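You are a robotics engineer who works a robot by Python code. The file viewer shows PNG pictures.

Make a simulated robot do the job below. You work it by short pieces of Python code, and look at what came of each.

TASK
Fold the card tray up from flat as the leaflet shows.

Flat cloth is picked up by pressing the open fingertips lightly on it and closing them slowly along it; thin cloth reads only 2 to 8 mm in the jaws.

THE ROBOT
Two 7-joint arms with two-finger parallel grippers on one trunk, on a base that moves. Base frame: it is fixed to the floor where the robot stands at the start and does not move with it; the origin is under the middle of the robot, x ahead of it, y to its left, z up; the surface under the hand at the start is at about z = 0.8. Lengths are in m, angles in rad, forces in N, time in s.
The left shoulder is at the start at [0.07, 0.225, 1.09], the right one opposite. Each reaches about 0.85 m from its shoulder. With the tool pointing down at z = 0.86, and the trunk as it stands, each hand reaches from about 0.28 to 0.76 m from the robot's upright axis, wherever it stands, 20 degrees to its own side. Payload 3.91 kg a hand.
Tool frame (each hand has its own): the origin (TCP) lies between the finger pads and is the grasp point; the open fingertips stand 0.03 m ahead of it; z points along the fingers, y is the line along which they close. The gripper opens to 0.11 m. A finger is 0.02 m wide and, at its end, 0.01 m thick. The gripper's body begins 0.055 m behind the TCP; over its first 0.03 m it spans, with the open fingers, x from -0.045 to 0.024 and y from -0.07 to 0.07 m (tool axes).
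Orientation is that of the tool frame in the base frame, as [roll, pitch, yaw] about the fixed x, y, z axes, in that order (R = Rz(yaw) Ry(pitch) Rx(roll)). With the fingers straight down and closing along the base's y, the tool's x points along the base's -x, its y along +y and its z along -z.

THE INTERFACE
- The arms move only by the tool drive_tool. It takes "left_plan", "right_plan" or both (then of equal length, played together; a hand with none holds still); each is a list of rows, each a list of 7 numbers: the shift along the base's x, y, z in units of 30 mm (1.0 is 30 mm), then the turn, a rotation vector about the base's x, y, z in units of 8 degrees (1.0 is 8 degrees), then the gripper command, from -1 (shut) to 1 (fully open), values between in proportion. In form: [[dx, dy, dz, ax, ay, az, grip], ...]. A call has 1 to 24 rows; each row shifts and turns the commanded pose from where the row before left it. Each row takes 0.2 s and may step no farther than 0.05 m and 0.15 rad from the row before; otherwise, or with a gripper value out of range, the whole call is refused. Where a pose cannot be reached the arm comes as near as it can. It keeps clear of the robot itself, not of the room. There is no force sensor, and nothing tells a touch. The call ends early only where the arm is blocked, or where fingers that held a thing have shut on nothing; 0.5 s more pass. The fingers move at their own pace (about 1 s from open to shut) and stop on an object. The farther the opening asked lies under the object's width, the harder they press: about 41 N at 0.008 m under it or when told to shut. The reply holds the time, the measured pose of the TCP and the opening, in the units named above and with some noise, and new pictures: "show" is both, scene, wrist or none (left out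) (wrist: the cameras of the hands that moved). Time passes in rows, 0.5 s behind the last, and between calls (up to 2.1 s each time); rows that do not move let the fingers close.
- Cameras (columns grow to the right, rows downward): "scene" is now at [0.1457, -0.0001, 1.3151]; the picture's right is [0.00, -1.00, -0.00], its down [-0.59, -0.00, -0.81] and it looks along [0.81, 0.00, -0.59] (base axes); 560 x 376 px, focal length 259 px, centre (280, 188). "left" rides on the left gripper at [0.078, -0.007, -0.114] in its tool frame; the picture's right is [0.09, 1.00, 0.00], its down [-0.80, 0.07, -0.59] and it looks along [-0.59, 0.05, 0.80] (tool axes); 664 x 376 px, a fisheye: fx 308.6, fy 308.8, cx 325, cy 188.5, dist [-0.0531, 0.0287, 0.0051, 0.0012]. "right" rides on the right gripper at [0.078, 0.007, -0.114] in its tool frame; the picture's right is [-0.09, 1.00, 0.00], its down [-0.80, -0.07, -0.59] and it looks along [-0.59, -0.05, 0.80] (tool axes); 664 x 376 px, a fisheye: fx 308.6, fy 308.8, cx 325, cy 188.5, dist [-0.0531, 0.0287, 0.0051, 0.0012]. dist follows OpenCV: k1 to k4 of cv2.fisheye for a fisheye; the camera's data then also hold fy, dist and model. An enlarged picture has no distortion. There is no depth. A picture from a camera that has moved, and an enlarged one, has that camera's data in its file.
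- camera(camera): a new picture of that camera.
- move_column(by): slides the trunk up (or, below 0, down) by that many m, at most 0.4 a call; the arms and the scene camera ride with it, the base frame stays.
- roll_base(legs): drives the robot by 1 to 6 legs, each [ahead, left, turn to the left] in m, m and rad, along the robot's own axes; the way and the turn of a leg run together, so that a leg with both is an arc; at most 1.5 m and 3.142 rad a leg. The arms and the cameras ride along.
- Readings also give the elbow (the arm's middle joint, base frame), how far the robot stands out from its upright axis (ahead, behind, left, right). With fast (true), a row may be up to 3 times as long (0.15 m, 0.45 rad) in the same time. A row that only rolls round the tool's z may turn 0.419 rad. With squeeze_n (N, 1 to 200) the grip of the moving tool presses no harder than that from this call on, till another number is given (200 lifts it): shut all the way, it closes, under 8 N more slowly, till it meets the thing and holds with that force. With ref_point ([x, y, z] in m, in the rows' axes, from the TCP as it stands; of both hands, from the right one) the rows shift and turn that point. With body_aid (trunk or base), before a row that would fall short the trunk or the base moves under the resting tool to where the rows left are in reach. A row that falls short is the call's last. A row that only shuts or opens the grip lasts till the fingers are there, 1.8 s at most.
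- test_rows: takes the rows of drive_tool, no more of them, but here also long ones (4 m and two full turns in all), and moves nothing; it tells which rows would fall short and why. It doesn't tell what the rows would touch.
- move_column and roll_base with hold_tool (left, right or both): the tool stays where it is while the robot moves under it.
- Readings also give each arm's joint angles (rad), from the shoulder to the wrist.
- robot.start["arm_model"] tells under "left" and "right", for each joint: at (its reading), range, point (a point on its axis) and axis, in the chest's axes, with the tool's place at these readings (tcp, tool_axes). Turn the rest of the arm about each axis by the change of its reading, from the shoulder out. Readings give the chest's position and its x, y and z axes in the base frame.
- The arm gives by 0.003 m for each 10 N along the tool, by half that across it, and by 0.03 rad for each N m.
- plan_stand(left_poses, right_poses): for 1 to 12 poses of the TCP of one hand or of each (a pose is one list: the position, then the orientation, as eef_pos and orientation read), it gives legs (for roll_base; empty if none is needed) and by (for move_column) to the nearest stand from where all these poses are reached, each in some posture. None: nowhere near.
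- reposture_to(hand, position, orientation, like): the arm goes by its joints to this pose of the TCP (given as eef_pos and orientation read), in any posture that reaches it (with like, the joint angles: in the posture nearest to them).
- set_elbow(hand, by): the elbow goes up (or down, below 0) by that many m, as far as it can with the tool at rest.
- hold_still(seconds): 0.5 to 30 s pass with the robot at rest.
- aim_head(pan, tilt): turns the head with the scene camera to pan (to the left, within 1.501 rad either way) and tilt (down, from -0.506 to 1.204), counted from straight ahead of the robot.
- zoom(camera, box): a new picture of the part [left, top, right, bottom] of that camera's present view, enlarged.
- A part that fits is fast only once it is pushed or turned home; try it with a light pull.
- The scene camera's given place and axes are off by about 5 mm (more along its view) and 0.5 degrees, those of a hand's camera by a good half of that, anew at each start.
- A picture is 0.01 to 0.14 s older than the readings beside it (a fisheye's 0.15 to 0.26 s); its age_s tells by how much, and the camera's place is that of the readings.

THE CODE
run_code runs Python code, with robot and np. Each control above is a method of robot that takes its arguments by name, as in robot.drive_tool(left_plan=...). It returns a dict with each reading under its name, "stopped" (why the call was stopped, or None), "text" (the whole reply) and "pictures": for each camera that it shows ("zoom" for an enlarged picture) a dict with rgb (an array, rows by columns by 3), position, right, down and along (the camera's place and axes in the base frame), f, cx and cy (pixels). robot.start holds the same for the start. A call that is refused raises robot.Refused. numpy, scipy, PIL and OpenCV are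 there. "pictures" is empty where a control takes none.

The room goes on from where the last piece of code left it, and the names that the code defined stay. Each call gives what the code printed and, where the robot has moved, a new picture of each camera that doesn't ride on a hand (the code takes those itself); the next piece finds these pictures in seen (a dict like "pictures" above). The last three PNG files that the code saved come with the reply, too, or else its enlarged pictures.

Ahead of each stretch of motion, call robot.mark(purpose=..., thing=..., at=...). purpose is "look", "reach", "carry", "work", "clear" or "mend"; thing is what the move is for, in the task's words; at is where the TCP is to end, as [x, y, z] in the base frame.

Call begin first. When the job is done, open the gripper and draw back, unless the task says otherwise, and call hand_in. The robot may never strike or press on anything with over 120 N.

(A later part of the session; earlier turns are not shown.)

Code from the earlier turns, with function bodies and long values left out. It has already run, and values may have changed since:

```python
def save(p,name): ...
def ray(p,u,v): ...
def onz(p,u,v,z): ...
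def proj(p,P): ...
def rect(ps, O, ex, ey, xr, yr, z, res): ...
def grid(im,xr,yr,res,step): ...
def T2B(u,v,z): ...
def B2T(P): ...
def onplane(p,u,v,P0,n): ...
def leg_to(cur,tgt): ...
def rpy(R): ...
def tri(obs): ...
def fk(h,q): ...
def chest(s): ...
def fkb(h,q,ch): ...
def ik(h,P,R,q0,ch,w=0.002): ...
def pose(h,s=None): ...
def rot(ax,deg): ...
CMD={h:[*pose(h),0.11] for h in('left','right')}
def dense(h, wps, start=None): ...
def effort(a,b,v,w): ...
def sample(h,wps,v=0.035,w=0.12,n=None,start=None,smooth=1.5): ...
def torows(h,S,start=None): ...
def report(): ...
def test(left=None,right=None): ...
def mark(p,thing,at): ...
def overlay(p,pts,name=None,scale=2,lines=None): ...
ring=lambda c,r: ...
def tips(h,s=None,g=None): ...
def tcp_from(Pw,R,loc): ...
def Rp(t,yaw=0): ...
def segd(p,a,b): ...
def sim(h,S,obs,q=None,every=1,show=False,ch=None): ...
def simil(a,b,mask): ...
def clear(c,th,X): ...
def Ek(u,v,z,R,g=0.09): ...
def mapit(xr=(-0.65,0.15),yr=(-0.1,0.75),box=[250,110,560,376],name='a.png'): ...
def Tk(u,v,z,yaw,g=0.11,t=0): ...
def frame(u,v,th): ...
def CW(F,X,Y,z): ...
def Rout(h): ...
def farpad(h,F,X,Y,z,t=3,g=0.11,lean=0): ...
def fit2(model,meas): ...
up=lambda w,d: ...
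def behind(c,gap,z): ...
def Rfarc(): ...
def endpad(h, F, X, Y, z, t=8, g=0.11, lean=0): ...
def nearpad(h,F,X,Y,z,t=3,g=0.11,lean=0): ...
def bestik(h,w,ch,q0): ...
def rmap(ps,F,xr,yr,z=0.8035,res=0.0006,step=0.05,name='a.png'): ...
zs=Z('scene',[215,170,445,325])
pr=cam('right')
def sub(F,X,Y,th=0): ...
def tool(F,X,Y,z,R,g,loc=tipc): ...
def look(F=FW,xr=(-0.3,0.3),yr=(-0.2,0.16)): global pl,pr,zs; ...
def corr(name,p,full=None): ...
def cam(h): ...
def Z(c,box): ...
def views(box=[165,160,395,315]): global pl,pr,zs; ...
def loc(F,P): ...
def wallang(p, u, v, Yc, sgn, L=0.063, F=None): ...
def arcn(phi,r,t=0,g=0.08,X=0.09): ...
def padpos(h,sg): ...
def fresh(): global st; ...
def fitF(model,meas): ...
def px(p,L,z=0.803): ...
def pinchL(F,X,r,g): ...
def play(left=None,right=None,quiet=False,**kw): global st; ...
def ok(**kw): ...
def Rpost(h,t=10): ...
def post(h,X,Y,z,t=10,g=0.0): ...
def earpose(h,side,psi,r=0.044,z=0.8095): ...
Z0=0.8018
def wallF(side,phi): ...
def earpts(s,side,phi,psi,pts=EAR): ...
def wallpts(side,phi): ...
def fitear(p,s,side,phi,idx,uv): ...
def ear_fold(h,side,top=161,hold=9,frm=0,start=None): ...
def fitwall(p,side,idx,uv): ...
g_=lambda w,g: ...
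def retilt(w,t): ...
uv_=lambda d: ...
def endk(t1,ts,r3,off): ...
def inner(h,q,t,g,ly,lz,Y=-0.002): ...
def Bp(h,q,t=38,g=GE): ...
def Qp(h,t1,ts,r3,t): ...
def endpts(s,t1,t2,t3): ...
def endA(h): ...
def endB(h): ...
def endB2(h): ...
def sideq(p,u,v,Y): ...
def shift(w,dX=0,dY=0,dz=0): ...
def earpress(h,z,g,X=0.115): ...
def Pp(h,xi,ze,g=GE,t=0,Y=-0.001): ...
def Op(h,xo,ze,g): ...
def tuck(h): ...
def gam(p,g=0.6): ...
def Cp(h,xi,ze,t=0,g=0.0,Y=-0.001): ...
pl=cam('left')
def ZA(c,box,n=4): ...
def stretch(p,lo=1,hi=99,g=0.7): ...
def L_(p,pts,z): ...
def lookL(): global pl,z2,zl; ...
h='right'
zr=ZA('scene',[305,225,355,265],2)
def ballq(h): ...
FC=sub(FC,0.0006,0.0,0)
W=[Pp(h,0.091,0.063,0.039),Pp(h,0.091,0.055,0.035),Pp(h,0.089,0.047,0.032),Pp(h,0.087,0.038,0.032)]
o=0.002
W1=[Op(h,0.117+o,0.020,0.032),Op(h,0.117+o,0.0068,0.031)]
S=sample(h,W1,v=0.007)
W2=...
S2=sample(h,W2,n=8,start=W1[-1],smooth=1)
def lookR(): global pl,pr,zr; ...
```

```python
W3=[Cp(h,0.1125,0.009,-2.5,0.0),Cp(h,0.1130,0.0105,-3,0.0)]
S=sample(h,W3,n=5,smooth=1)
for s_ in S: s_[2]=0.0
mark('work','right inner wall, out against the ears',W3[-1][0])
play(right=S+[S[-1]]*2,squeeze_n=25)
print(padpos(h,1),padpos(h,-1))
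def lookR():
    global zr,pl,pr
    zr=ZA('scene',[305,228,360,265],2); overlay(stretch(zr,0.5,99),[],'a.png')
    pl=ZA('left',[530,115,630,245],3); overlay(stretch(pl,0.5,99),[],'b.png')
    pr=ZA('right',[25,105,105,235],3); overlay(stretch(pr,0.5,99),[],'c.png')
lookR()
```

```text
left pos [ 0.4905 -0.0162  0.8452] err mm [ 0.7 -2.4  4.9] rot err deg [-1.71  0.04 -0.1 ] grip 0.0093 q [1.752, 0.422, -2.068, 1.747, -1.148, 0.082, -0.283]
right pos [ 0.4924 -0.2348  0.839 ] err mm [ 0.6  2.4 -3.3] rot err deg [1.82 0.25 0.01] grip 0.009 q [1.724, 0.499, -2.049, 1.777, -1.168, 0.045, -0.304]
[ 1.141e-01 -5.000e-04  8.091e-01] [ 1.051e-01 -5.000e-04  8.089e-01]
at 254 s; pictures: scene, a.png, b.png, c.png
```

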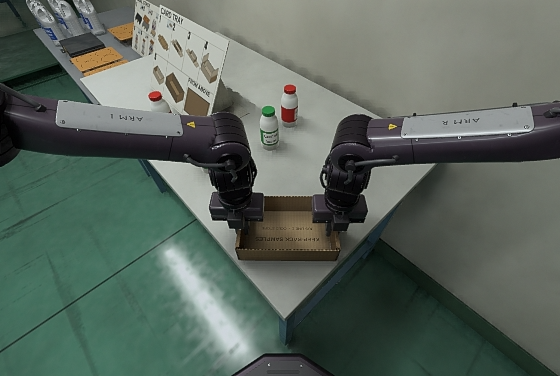

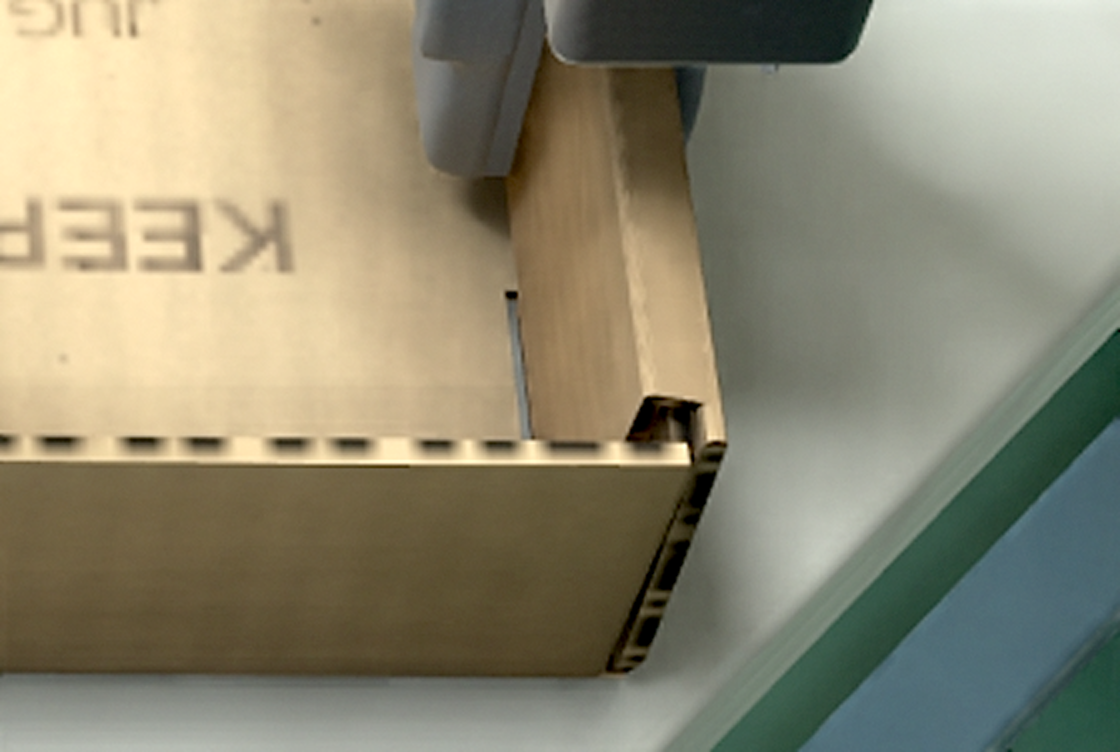

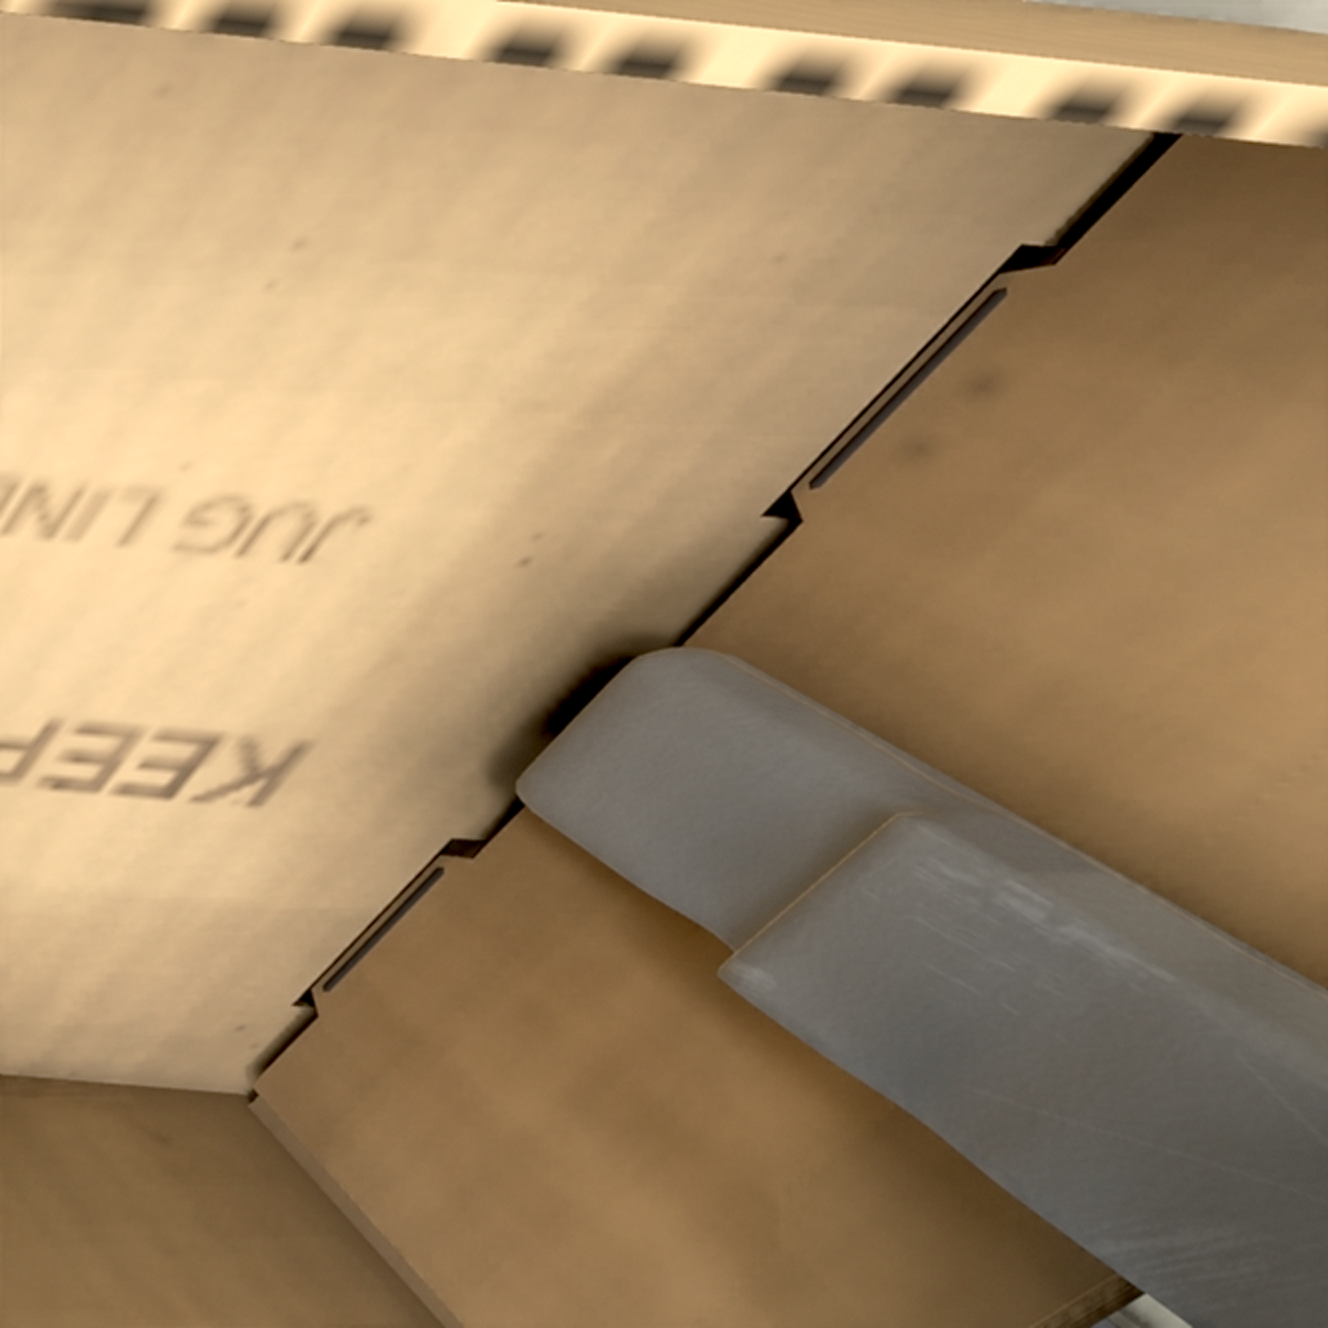

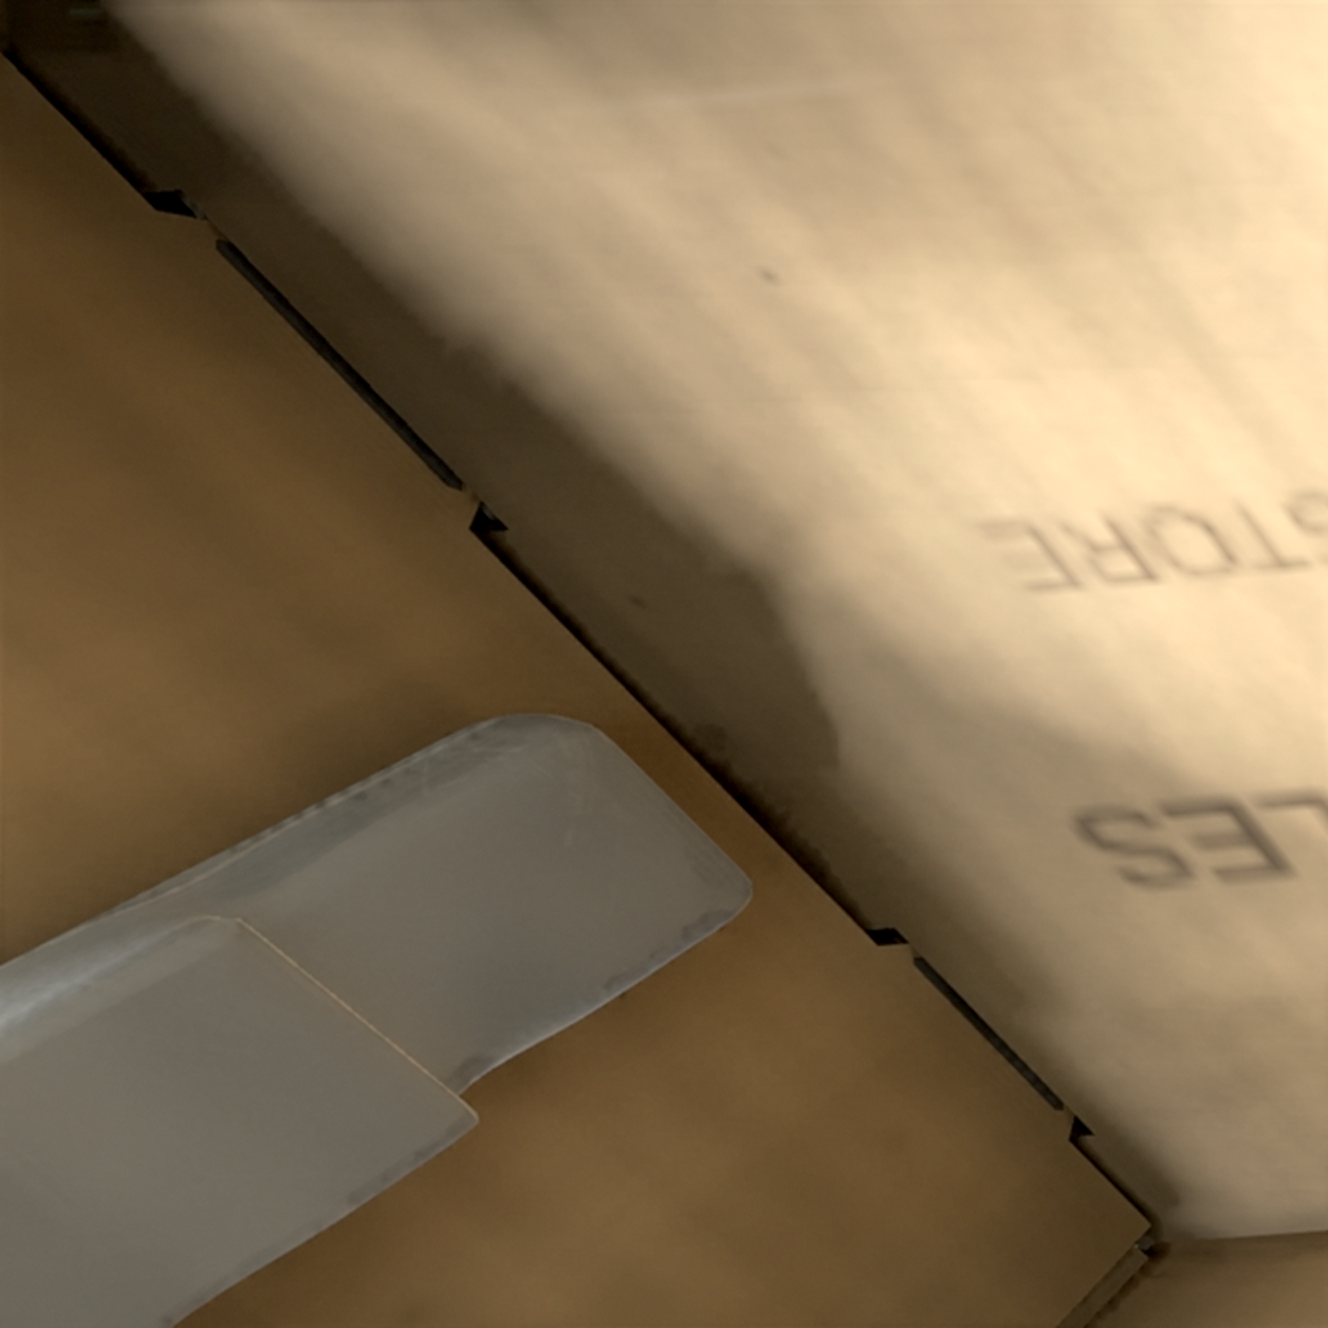

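```python
L0=list(CMD['left']); R0=list(CMD['right'])
def sh(w,dX,dz,g): return [w[0]+FC[1]@np.array([dX,0,dz]),w[1],g]
SL=[sh(L0,-0.002,0,0),sh(L0,-0.004,0,0.014)]+[sh(L0,-0.004,0,0.014)]*3+[sh(L0,-0.004,-0.001*k,0.014) for k in(0.5,1,1.5,2,2.5)]
SR=[sh(R0,0.002,-0.002,0),sh(R0,0.004,-0.004,0.014)]+[sh(R0,0.004,-0.004-0.001*k,0.014) for k in(1,2,3,4,5,6,7,7.5)]
mark('work','both inner walls, tabs down into the slots',SR[-1][0])
r=play(left=SL,right=SR)
print([l for l in r['text'].split('\n') if l.split(':')[0] not in robot.start])
lookR()
```

```text
left pos [ 0.4911 -0.0122  0.8416] err mm [ 1.3 -2.4  3.8] rot err deg [-1.13 -0.06 -0.27] grip 0.015 q [1.749, 0.417, -2.073, 1.742, -1.152, 0.079, -0.288]
right pos [ 0.492  -0.2381  0.8328] err mm [0.2 3.1 2. ] rot err deg [0.67 0.01 0.18] grip 0.0147 q [1.73, 0.478, -2.079, 1.763, -1.154, 0.045, -0.304]
["left joints allow a turn about the tool's z of: [2.967, -3.316]", "right joints allow a turn about the tool's z of: [3.316, -2.793]"]
at 256 s; pictures: scene, a.png, b.png, c.png
```

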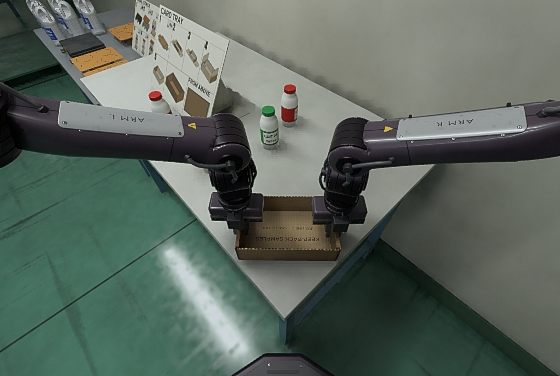

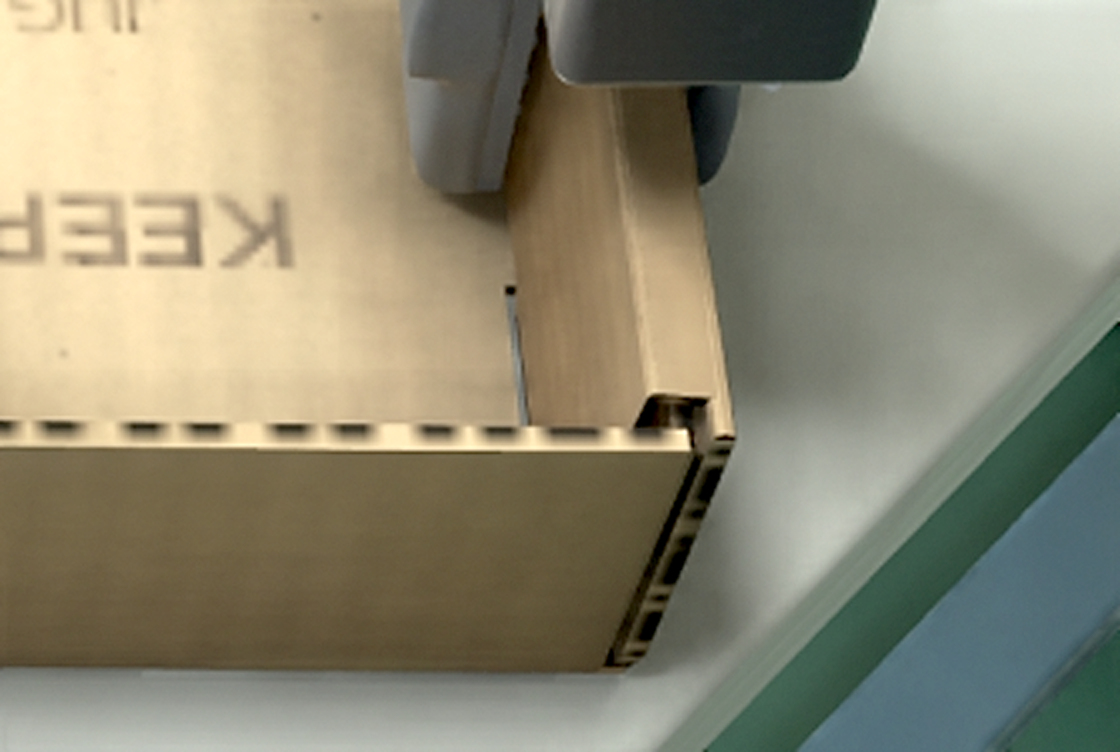

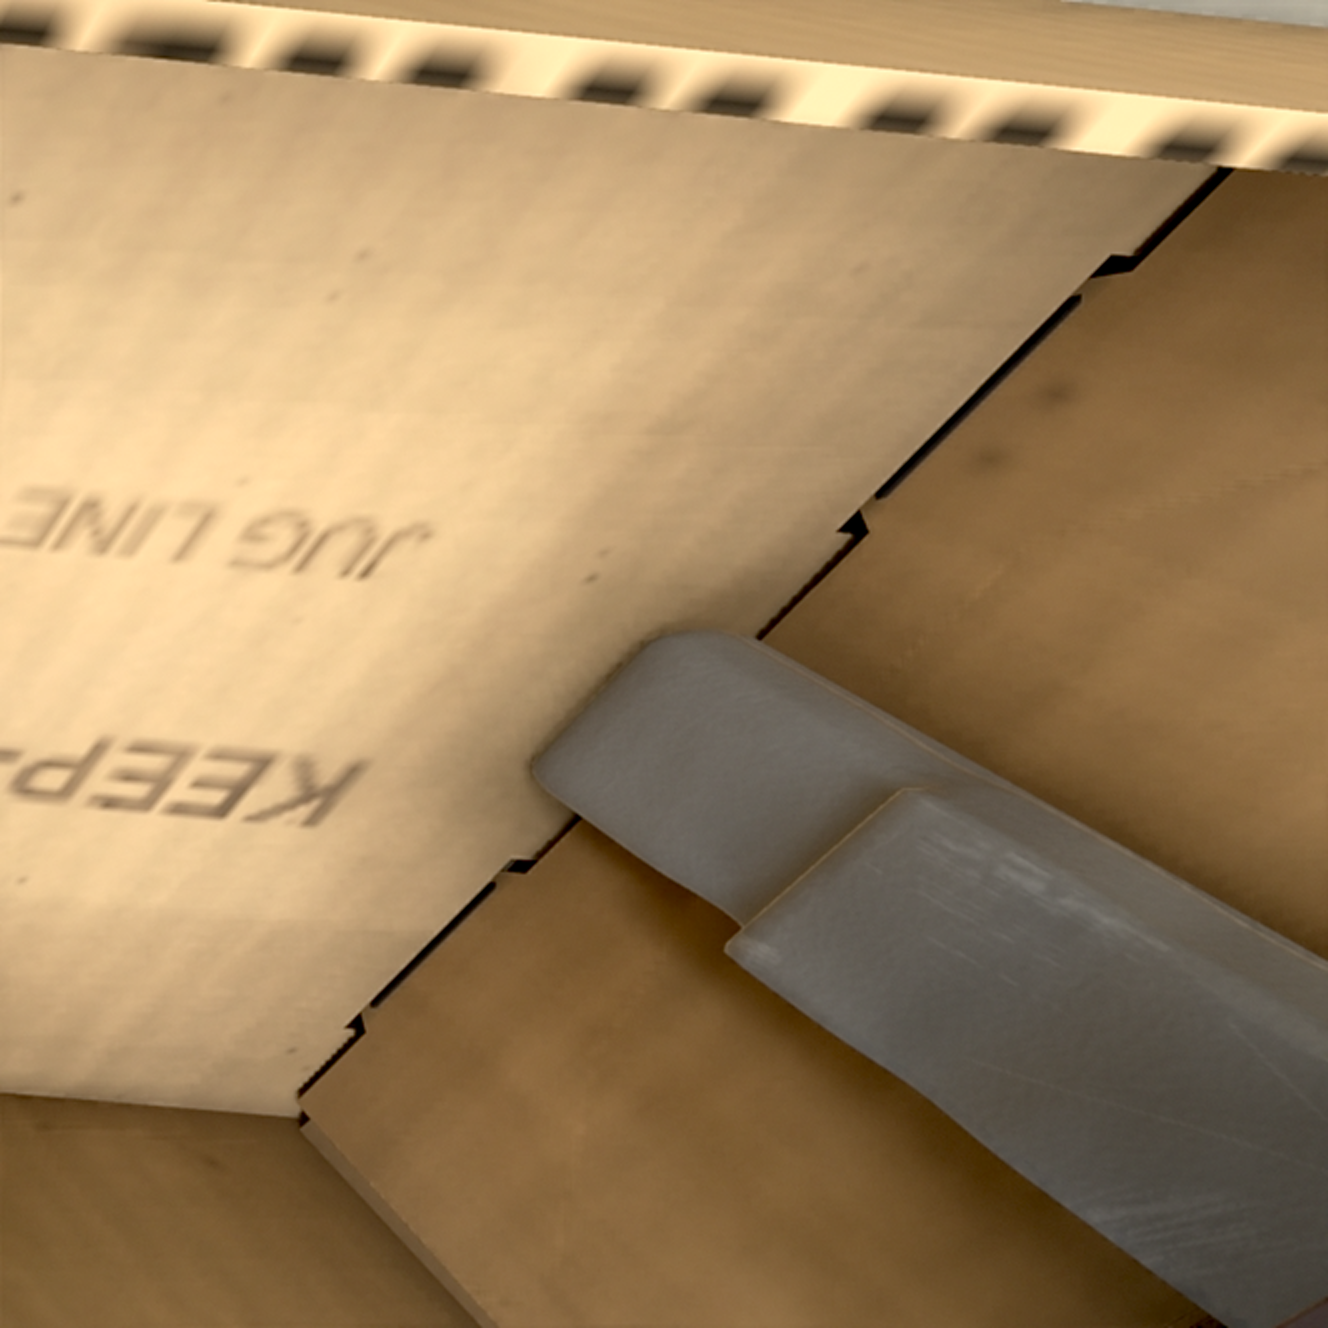

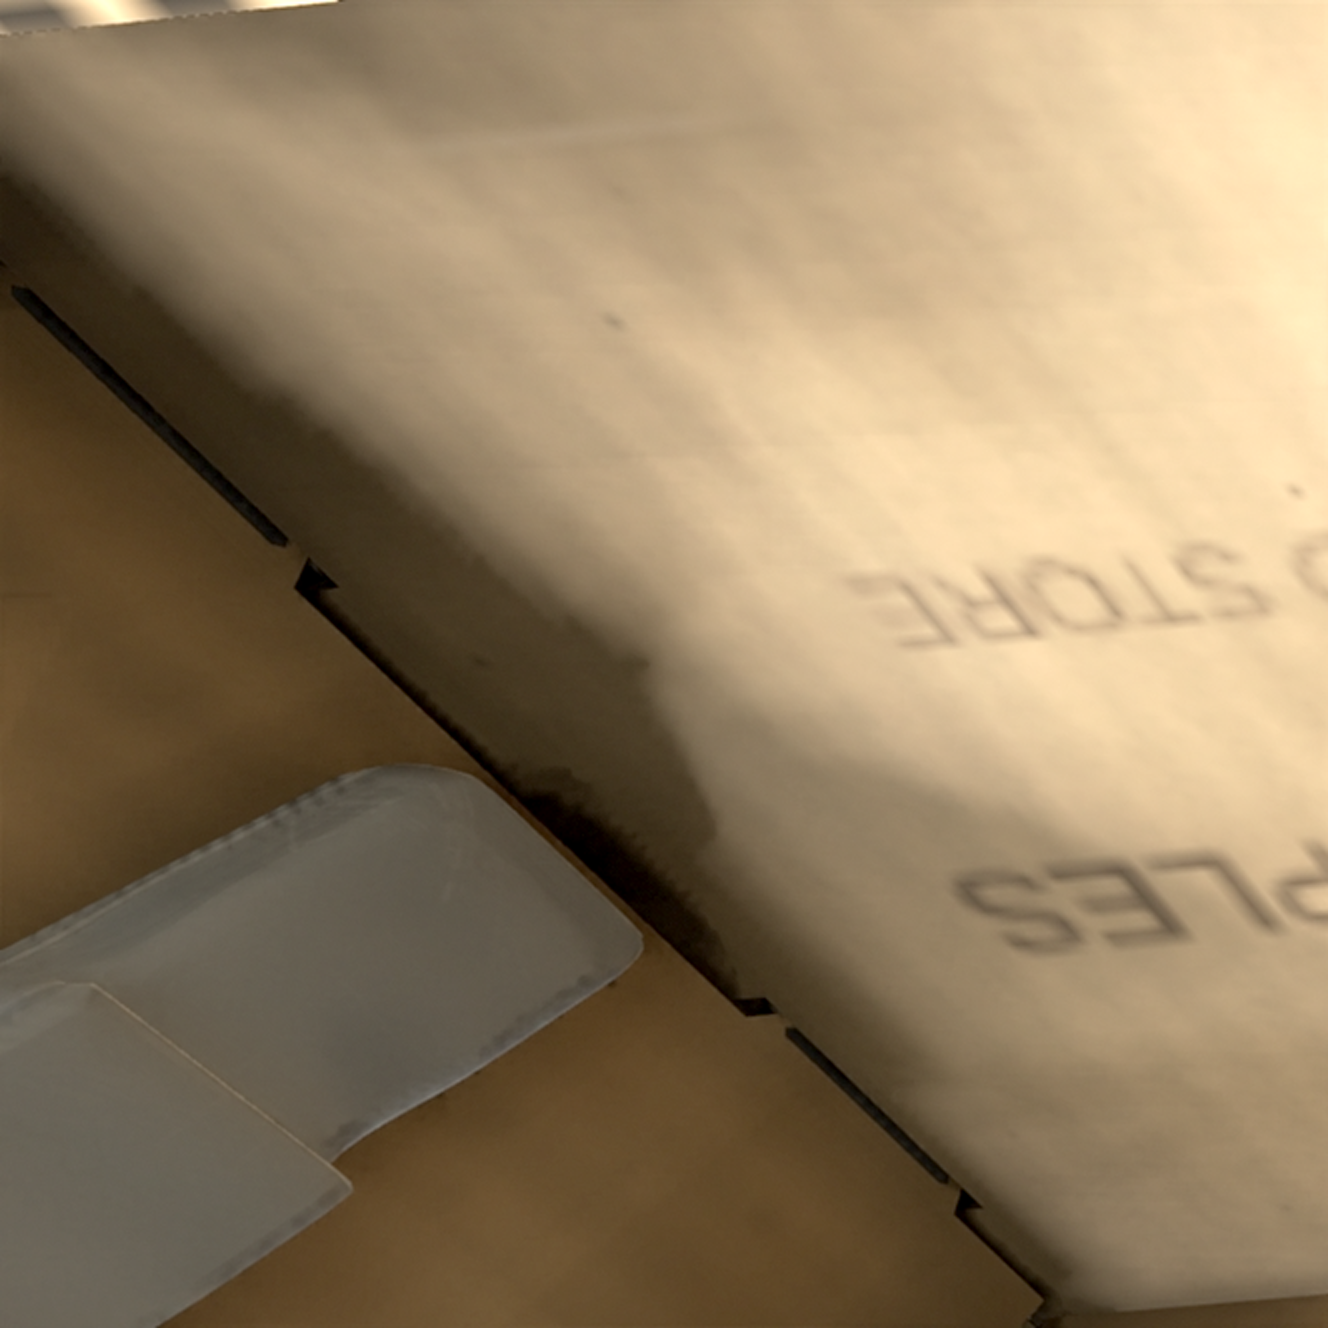

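```python
pL=padpos('left',1); pR=padpos('right',-1); print(pL,pR)
cx={'left':abs(pL[0])+0.0035,'right':abs(pR[0])+0.0035}; print(cx)
SS={}
for h in('left','right'):
    ze=0.008 if h=='left' else 0.003
    w1=Cp(h,cx[h]+0.001,ze,-2,0.024); w2=Cp(h,cx[h]+0.001,0.03,0,0.024); w3=Cp(h,cx[h],0.074,0,0.024)
    S=sample(h,[w1],n=3,smooth=0.5)
    for s_ in S: s_[2]=0.024
    SS[h]=S+[w1]+sample(h,[w2,w3],n=7,start=w1)
mark('reach','tops of both inner walls',SS['right'][-1][0])
play(**SS)
def look2():
    global zs,pl,pr
    zs=ZA('scene',[220,185,355,275],2); overlay(stretch(zs,0.5,99.5),[],'a.png')
    for h,s,nm in(('left',1,'b.png'),('right',-1,'c.png')):
        p=cam(h); uv=proj(p,[CW(FC,s*0.106,y,0.804) for y in(-0.066,0.06)])
        b=[uv[:,0].min()-6,uv[:,1].min()-4,uv[:,0].max()+6,uv[:,1].max()+4]
        q=ZA(h,b,3); overlay(stretch(q,0.5,99),[],nm)
        if h=='left': pl=q
        else: pr=q
look2()
```

```text
[-1.071e-01  3.000e-04  8.114e-01] [ 1.062e-01 -8.000e-04  8.025e-01]
{'left': np.float64(0.1106), 'right': np.float64(0.1097)}
left pos [ 0.4906 -0.0139  0.9043] err mm [ 0.8  1.3 -1.5] rot err deg [-0.03  0.17 -0.45] grip 0.024 q [1.871, 0.483, -2.005, 1.829, -1.222, 0.182, -0.269]
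right pos [ 0.4907 -0.2343  0.9034] err mm [-1.1  1.2 -2.4] rot err deg [-0.09 -0.23  0.13] grip 0.0238 q [1.852, 0.552, -1.984, 1.861, -1.25, 0.145, -0.274]
at 259 s; pictures: scene, a.png, b.png, c.png
```

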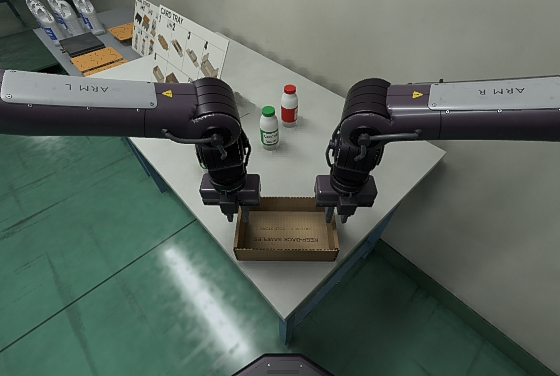

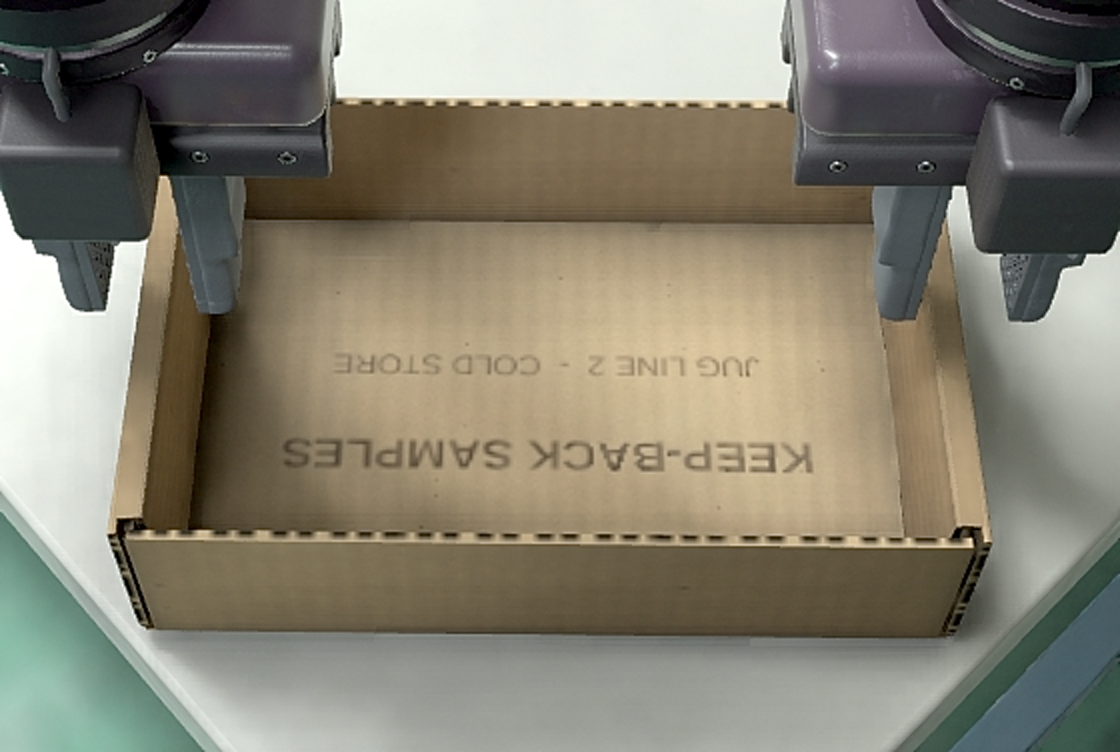

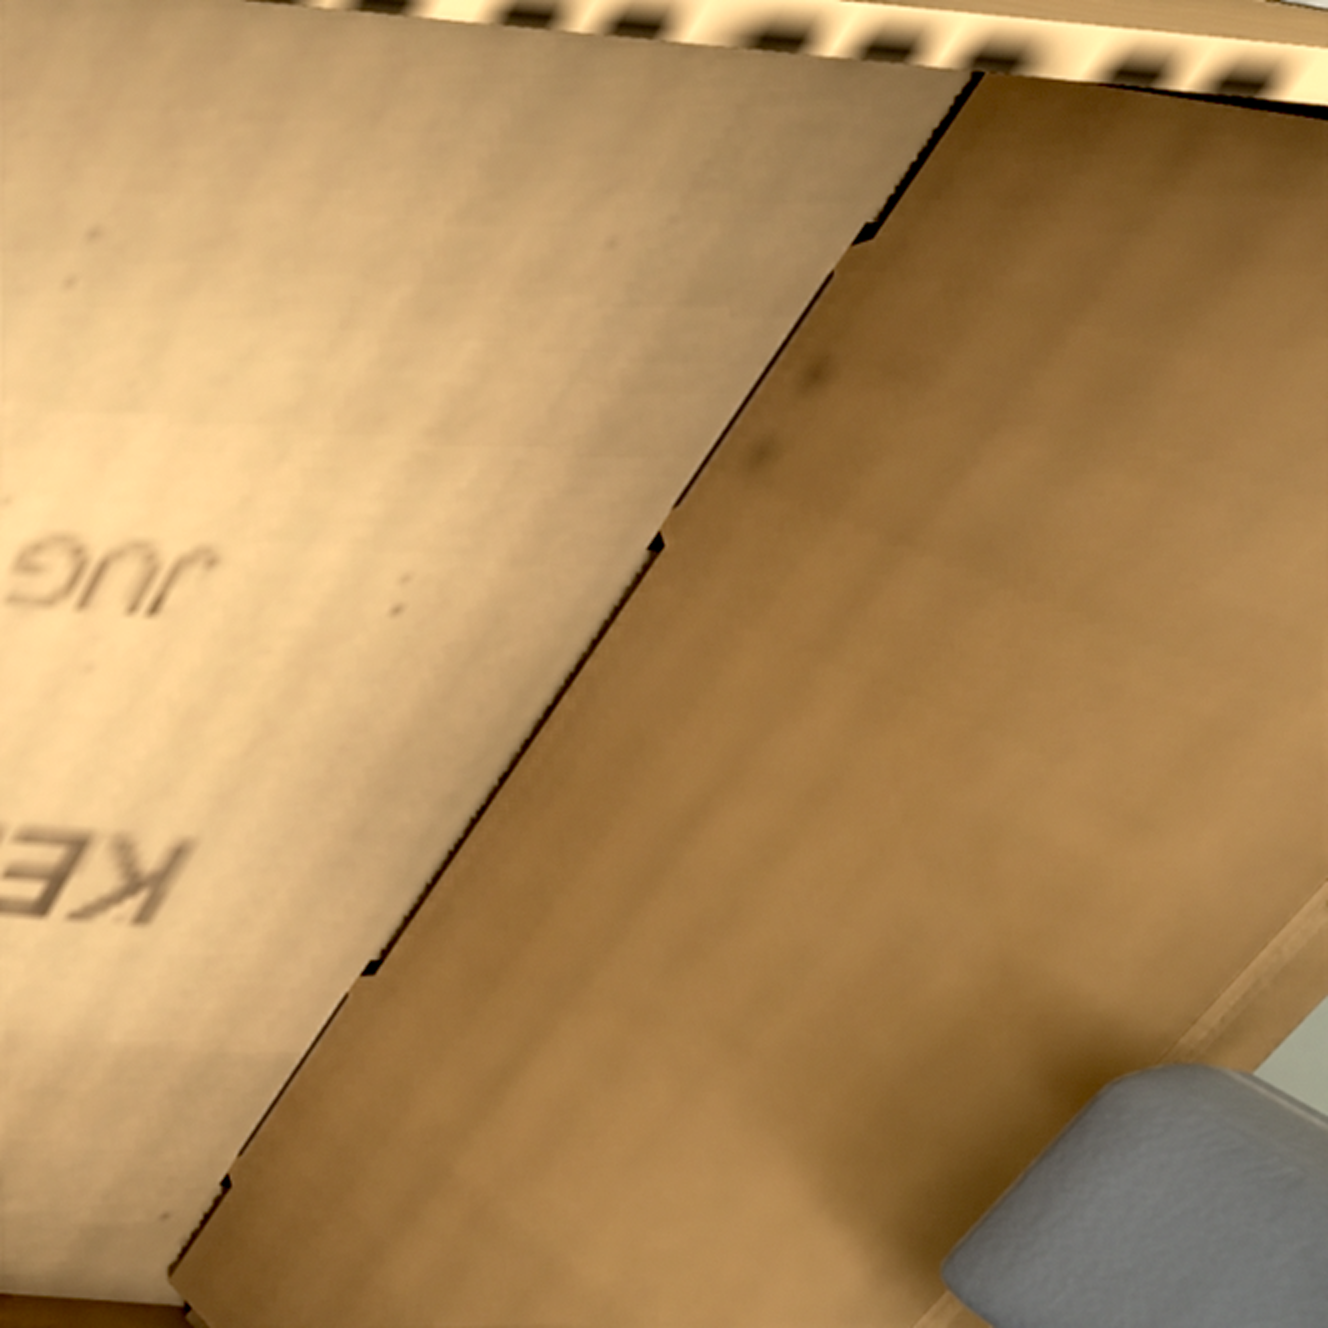

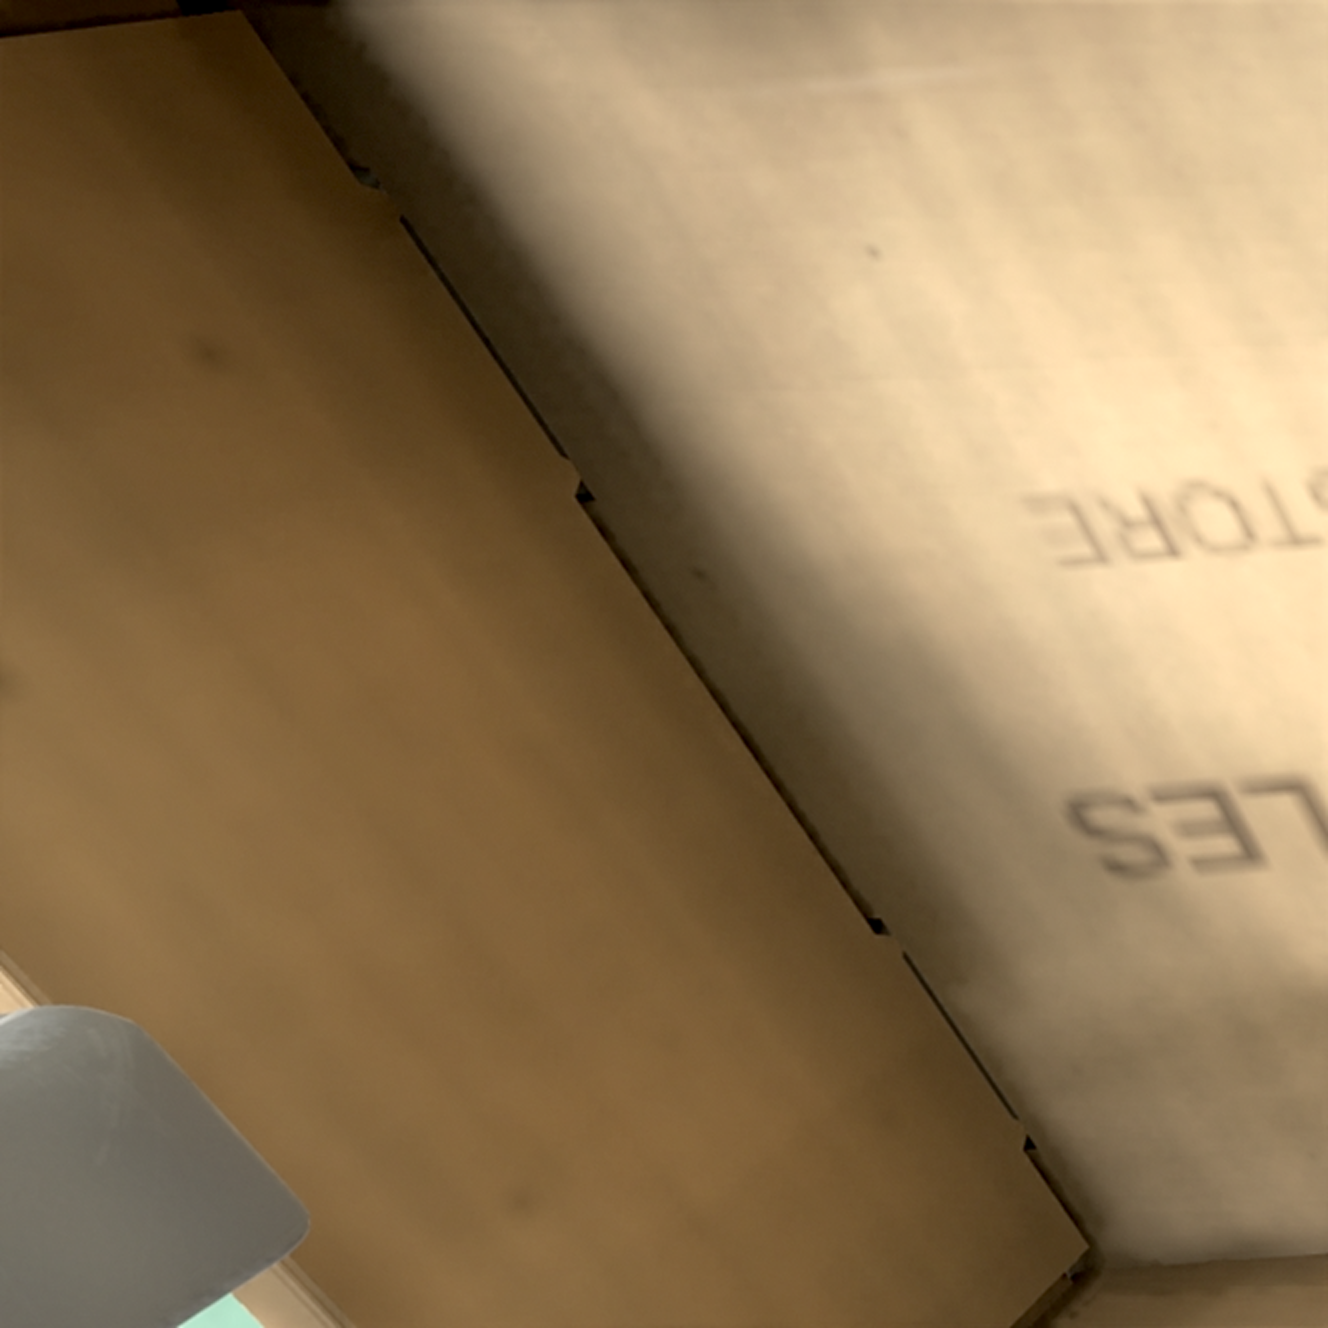

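```python
SS={}
for h in('left','right'):
    w1=Cp(h,0.1095,0.074,0,0.0); w2=Cp(h,0.1095,0.0565,0,0.0)
    S=sample(h,[w1],n=3)
    for s_ in S: s_[2]=0.0
    SS[h]=S+sample(h,[w2],v=0.0035,start=w1)
mark('work','tops of both inner walls',SS['right'][-1][0])
r=play(**SS)
print([l for l in r['text'].split('\n') if l.split(':')[0] not in robot.start])
for h in('left','right'): print(h,pose(h)[0][2]-0.03-Z0)
look2()
```

```text
left pos [ 0.4888 -0.0153  0.8957] err mm [-1.   1.   7.4] rot err deg [-0.15 -0.23 -0.45] grip 0.0001 q [1.845, 0.469, -2.012, 1.806, -1.206, 0.161, -0.276]
right pos [ 0.4911 -0.2329  0.8964] err mm [-0.7  2.4  8.1] rot err deg [ 0.21 -0.11  0.18] grip 0.0 q [1.826, 0.543, -1.991, 1.836, -1.234, 0.134, -0.291]
["left joints allow a turn about the tool's z of: [2.967, -3.316]", "right joints allow a turn about the tool's z of: [3.316, -2.967]"]
left 0.06390000000000007
right 0.06459999999999999
at 262 s; pictures: scene, a.png, b.png, c.png
```

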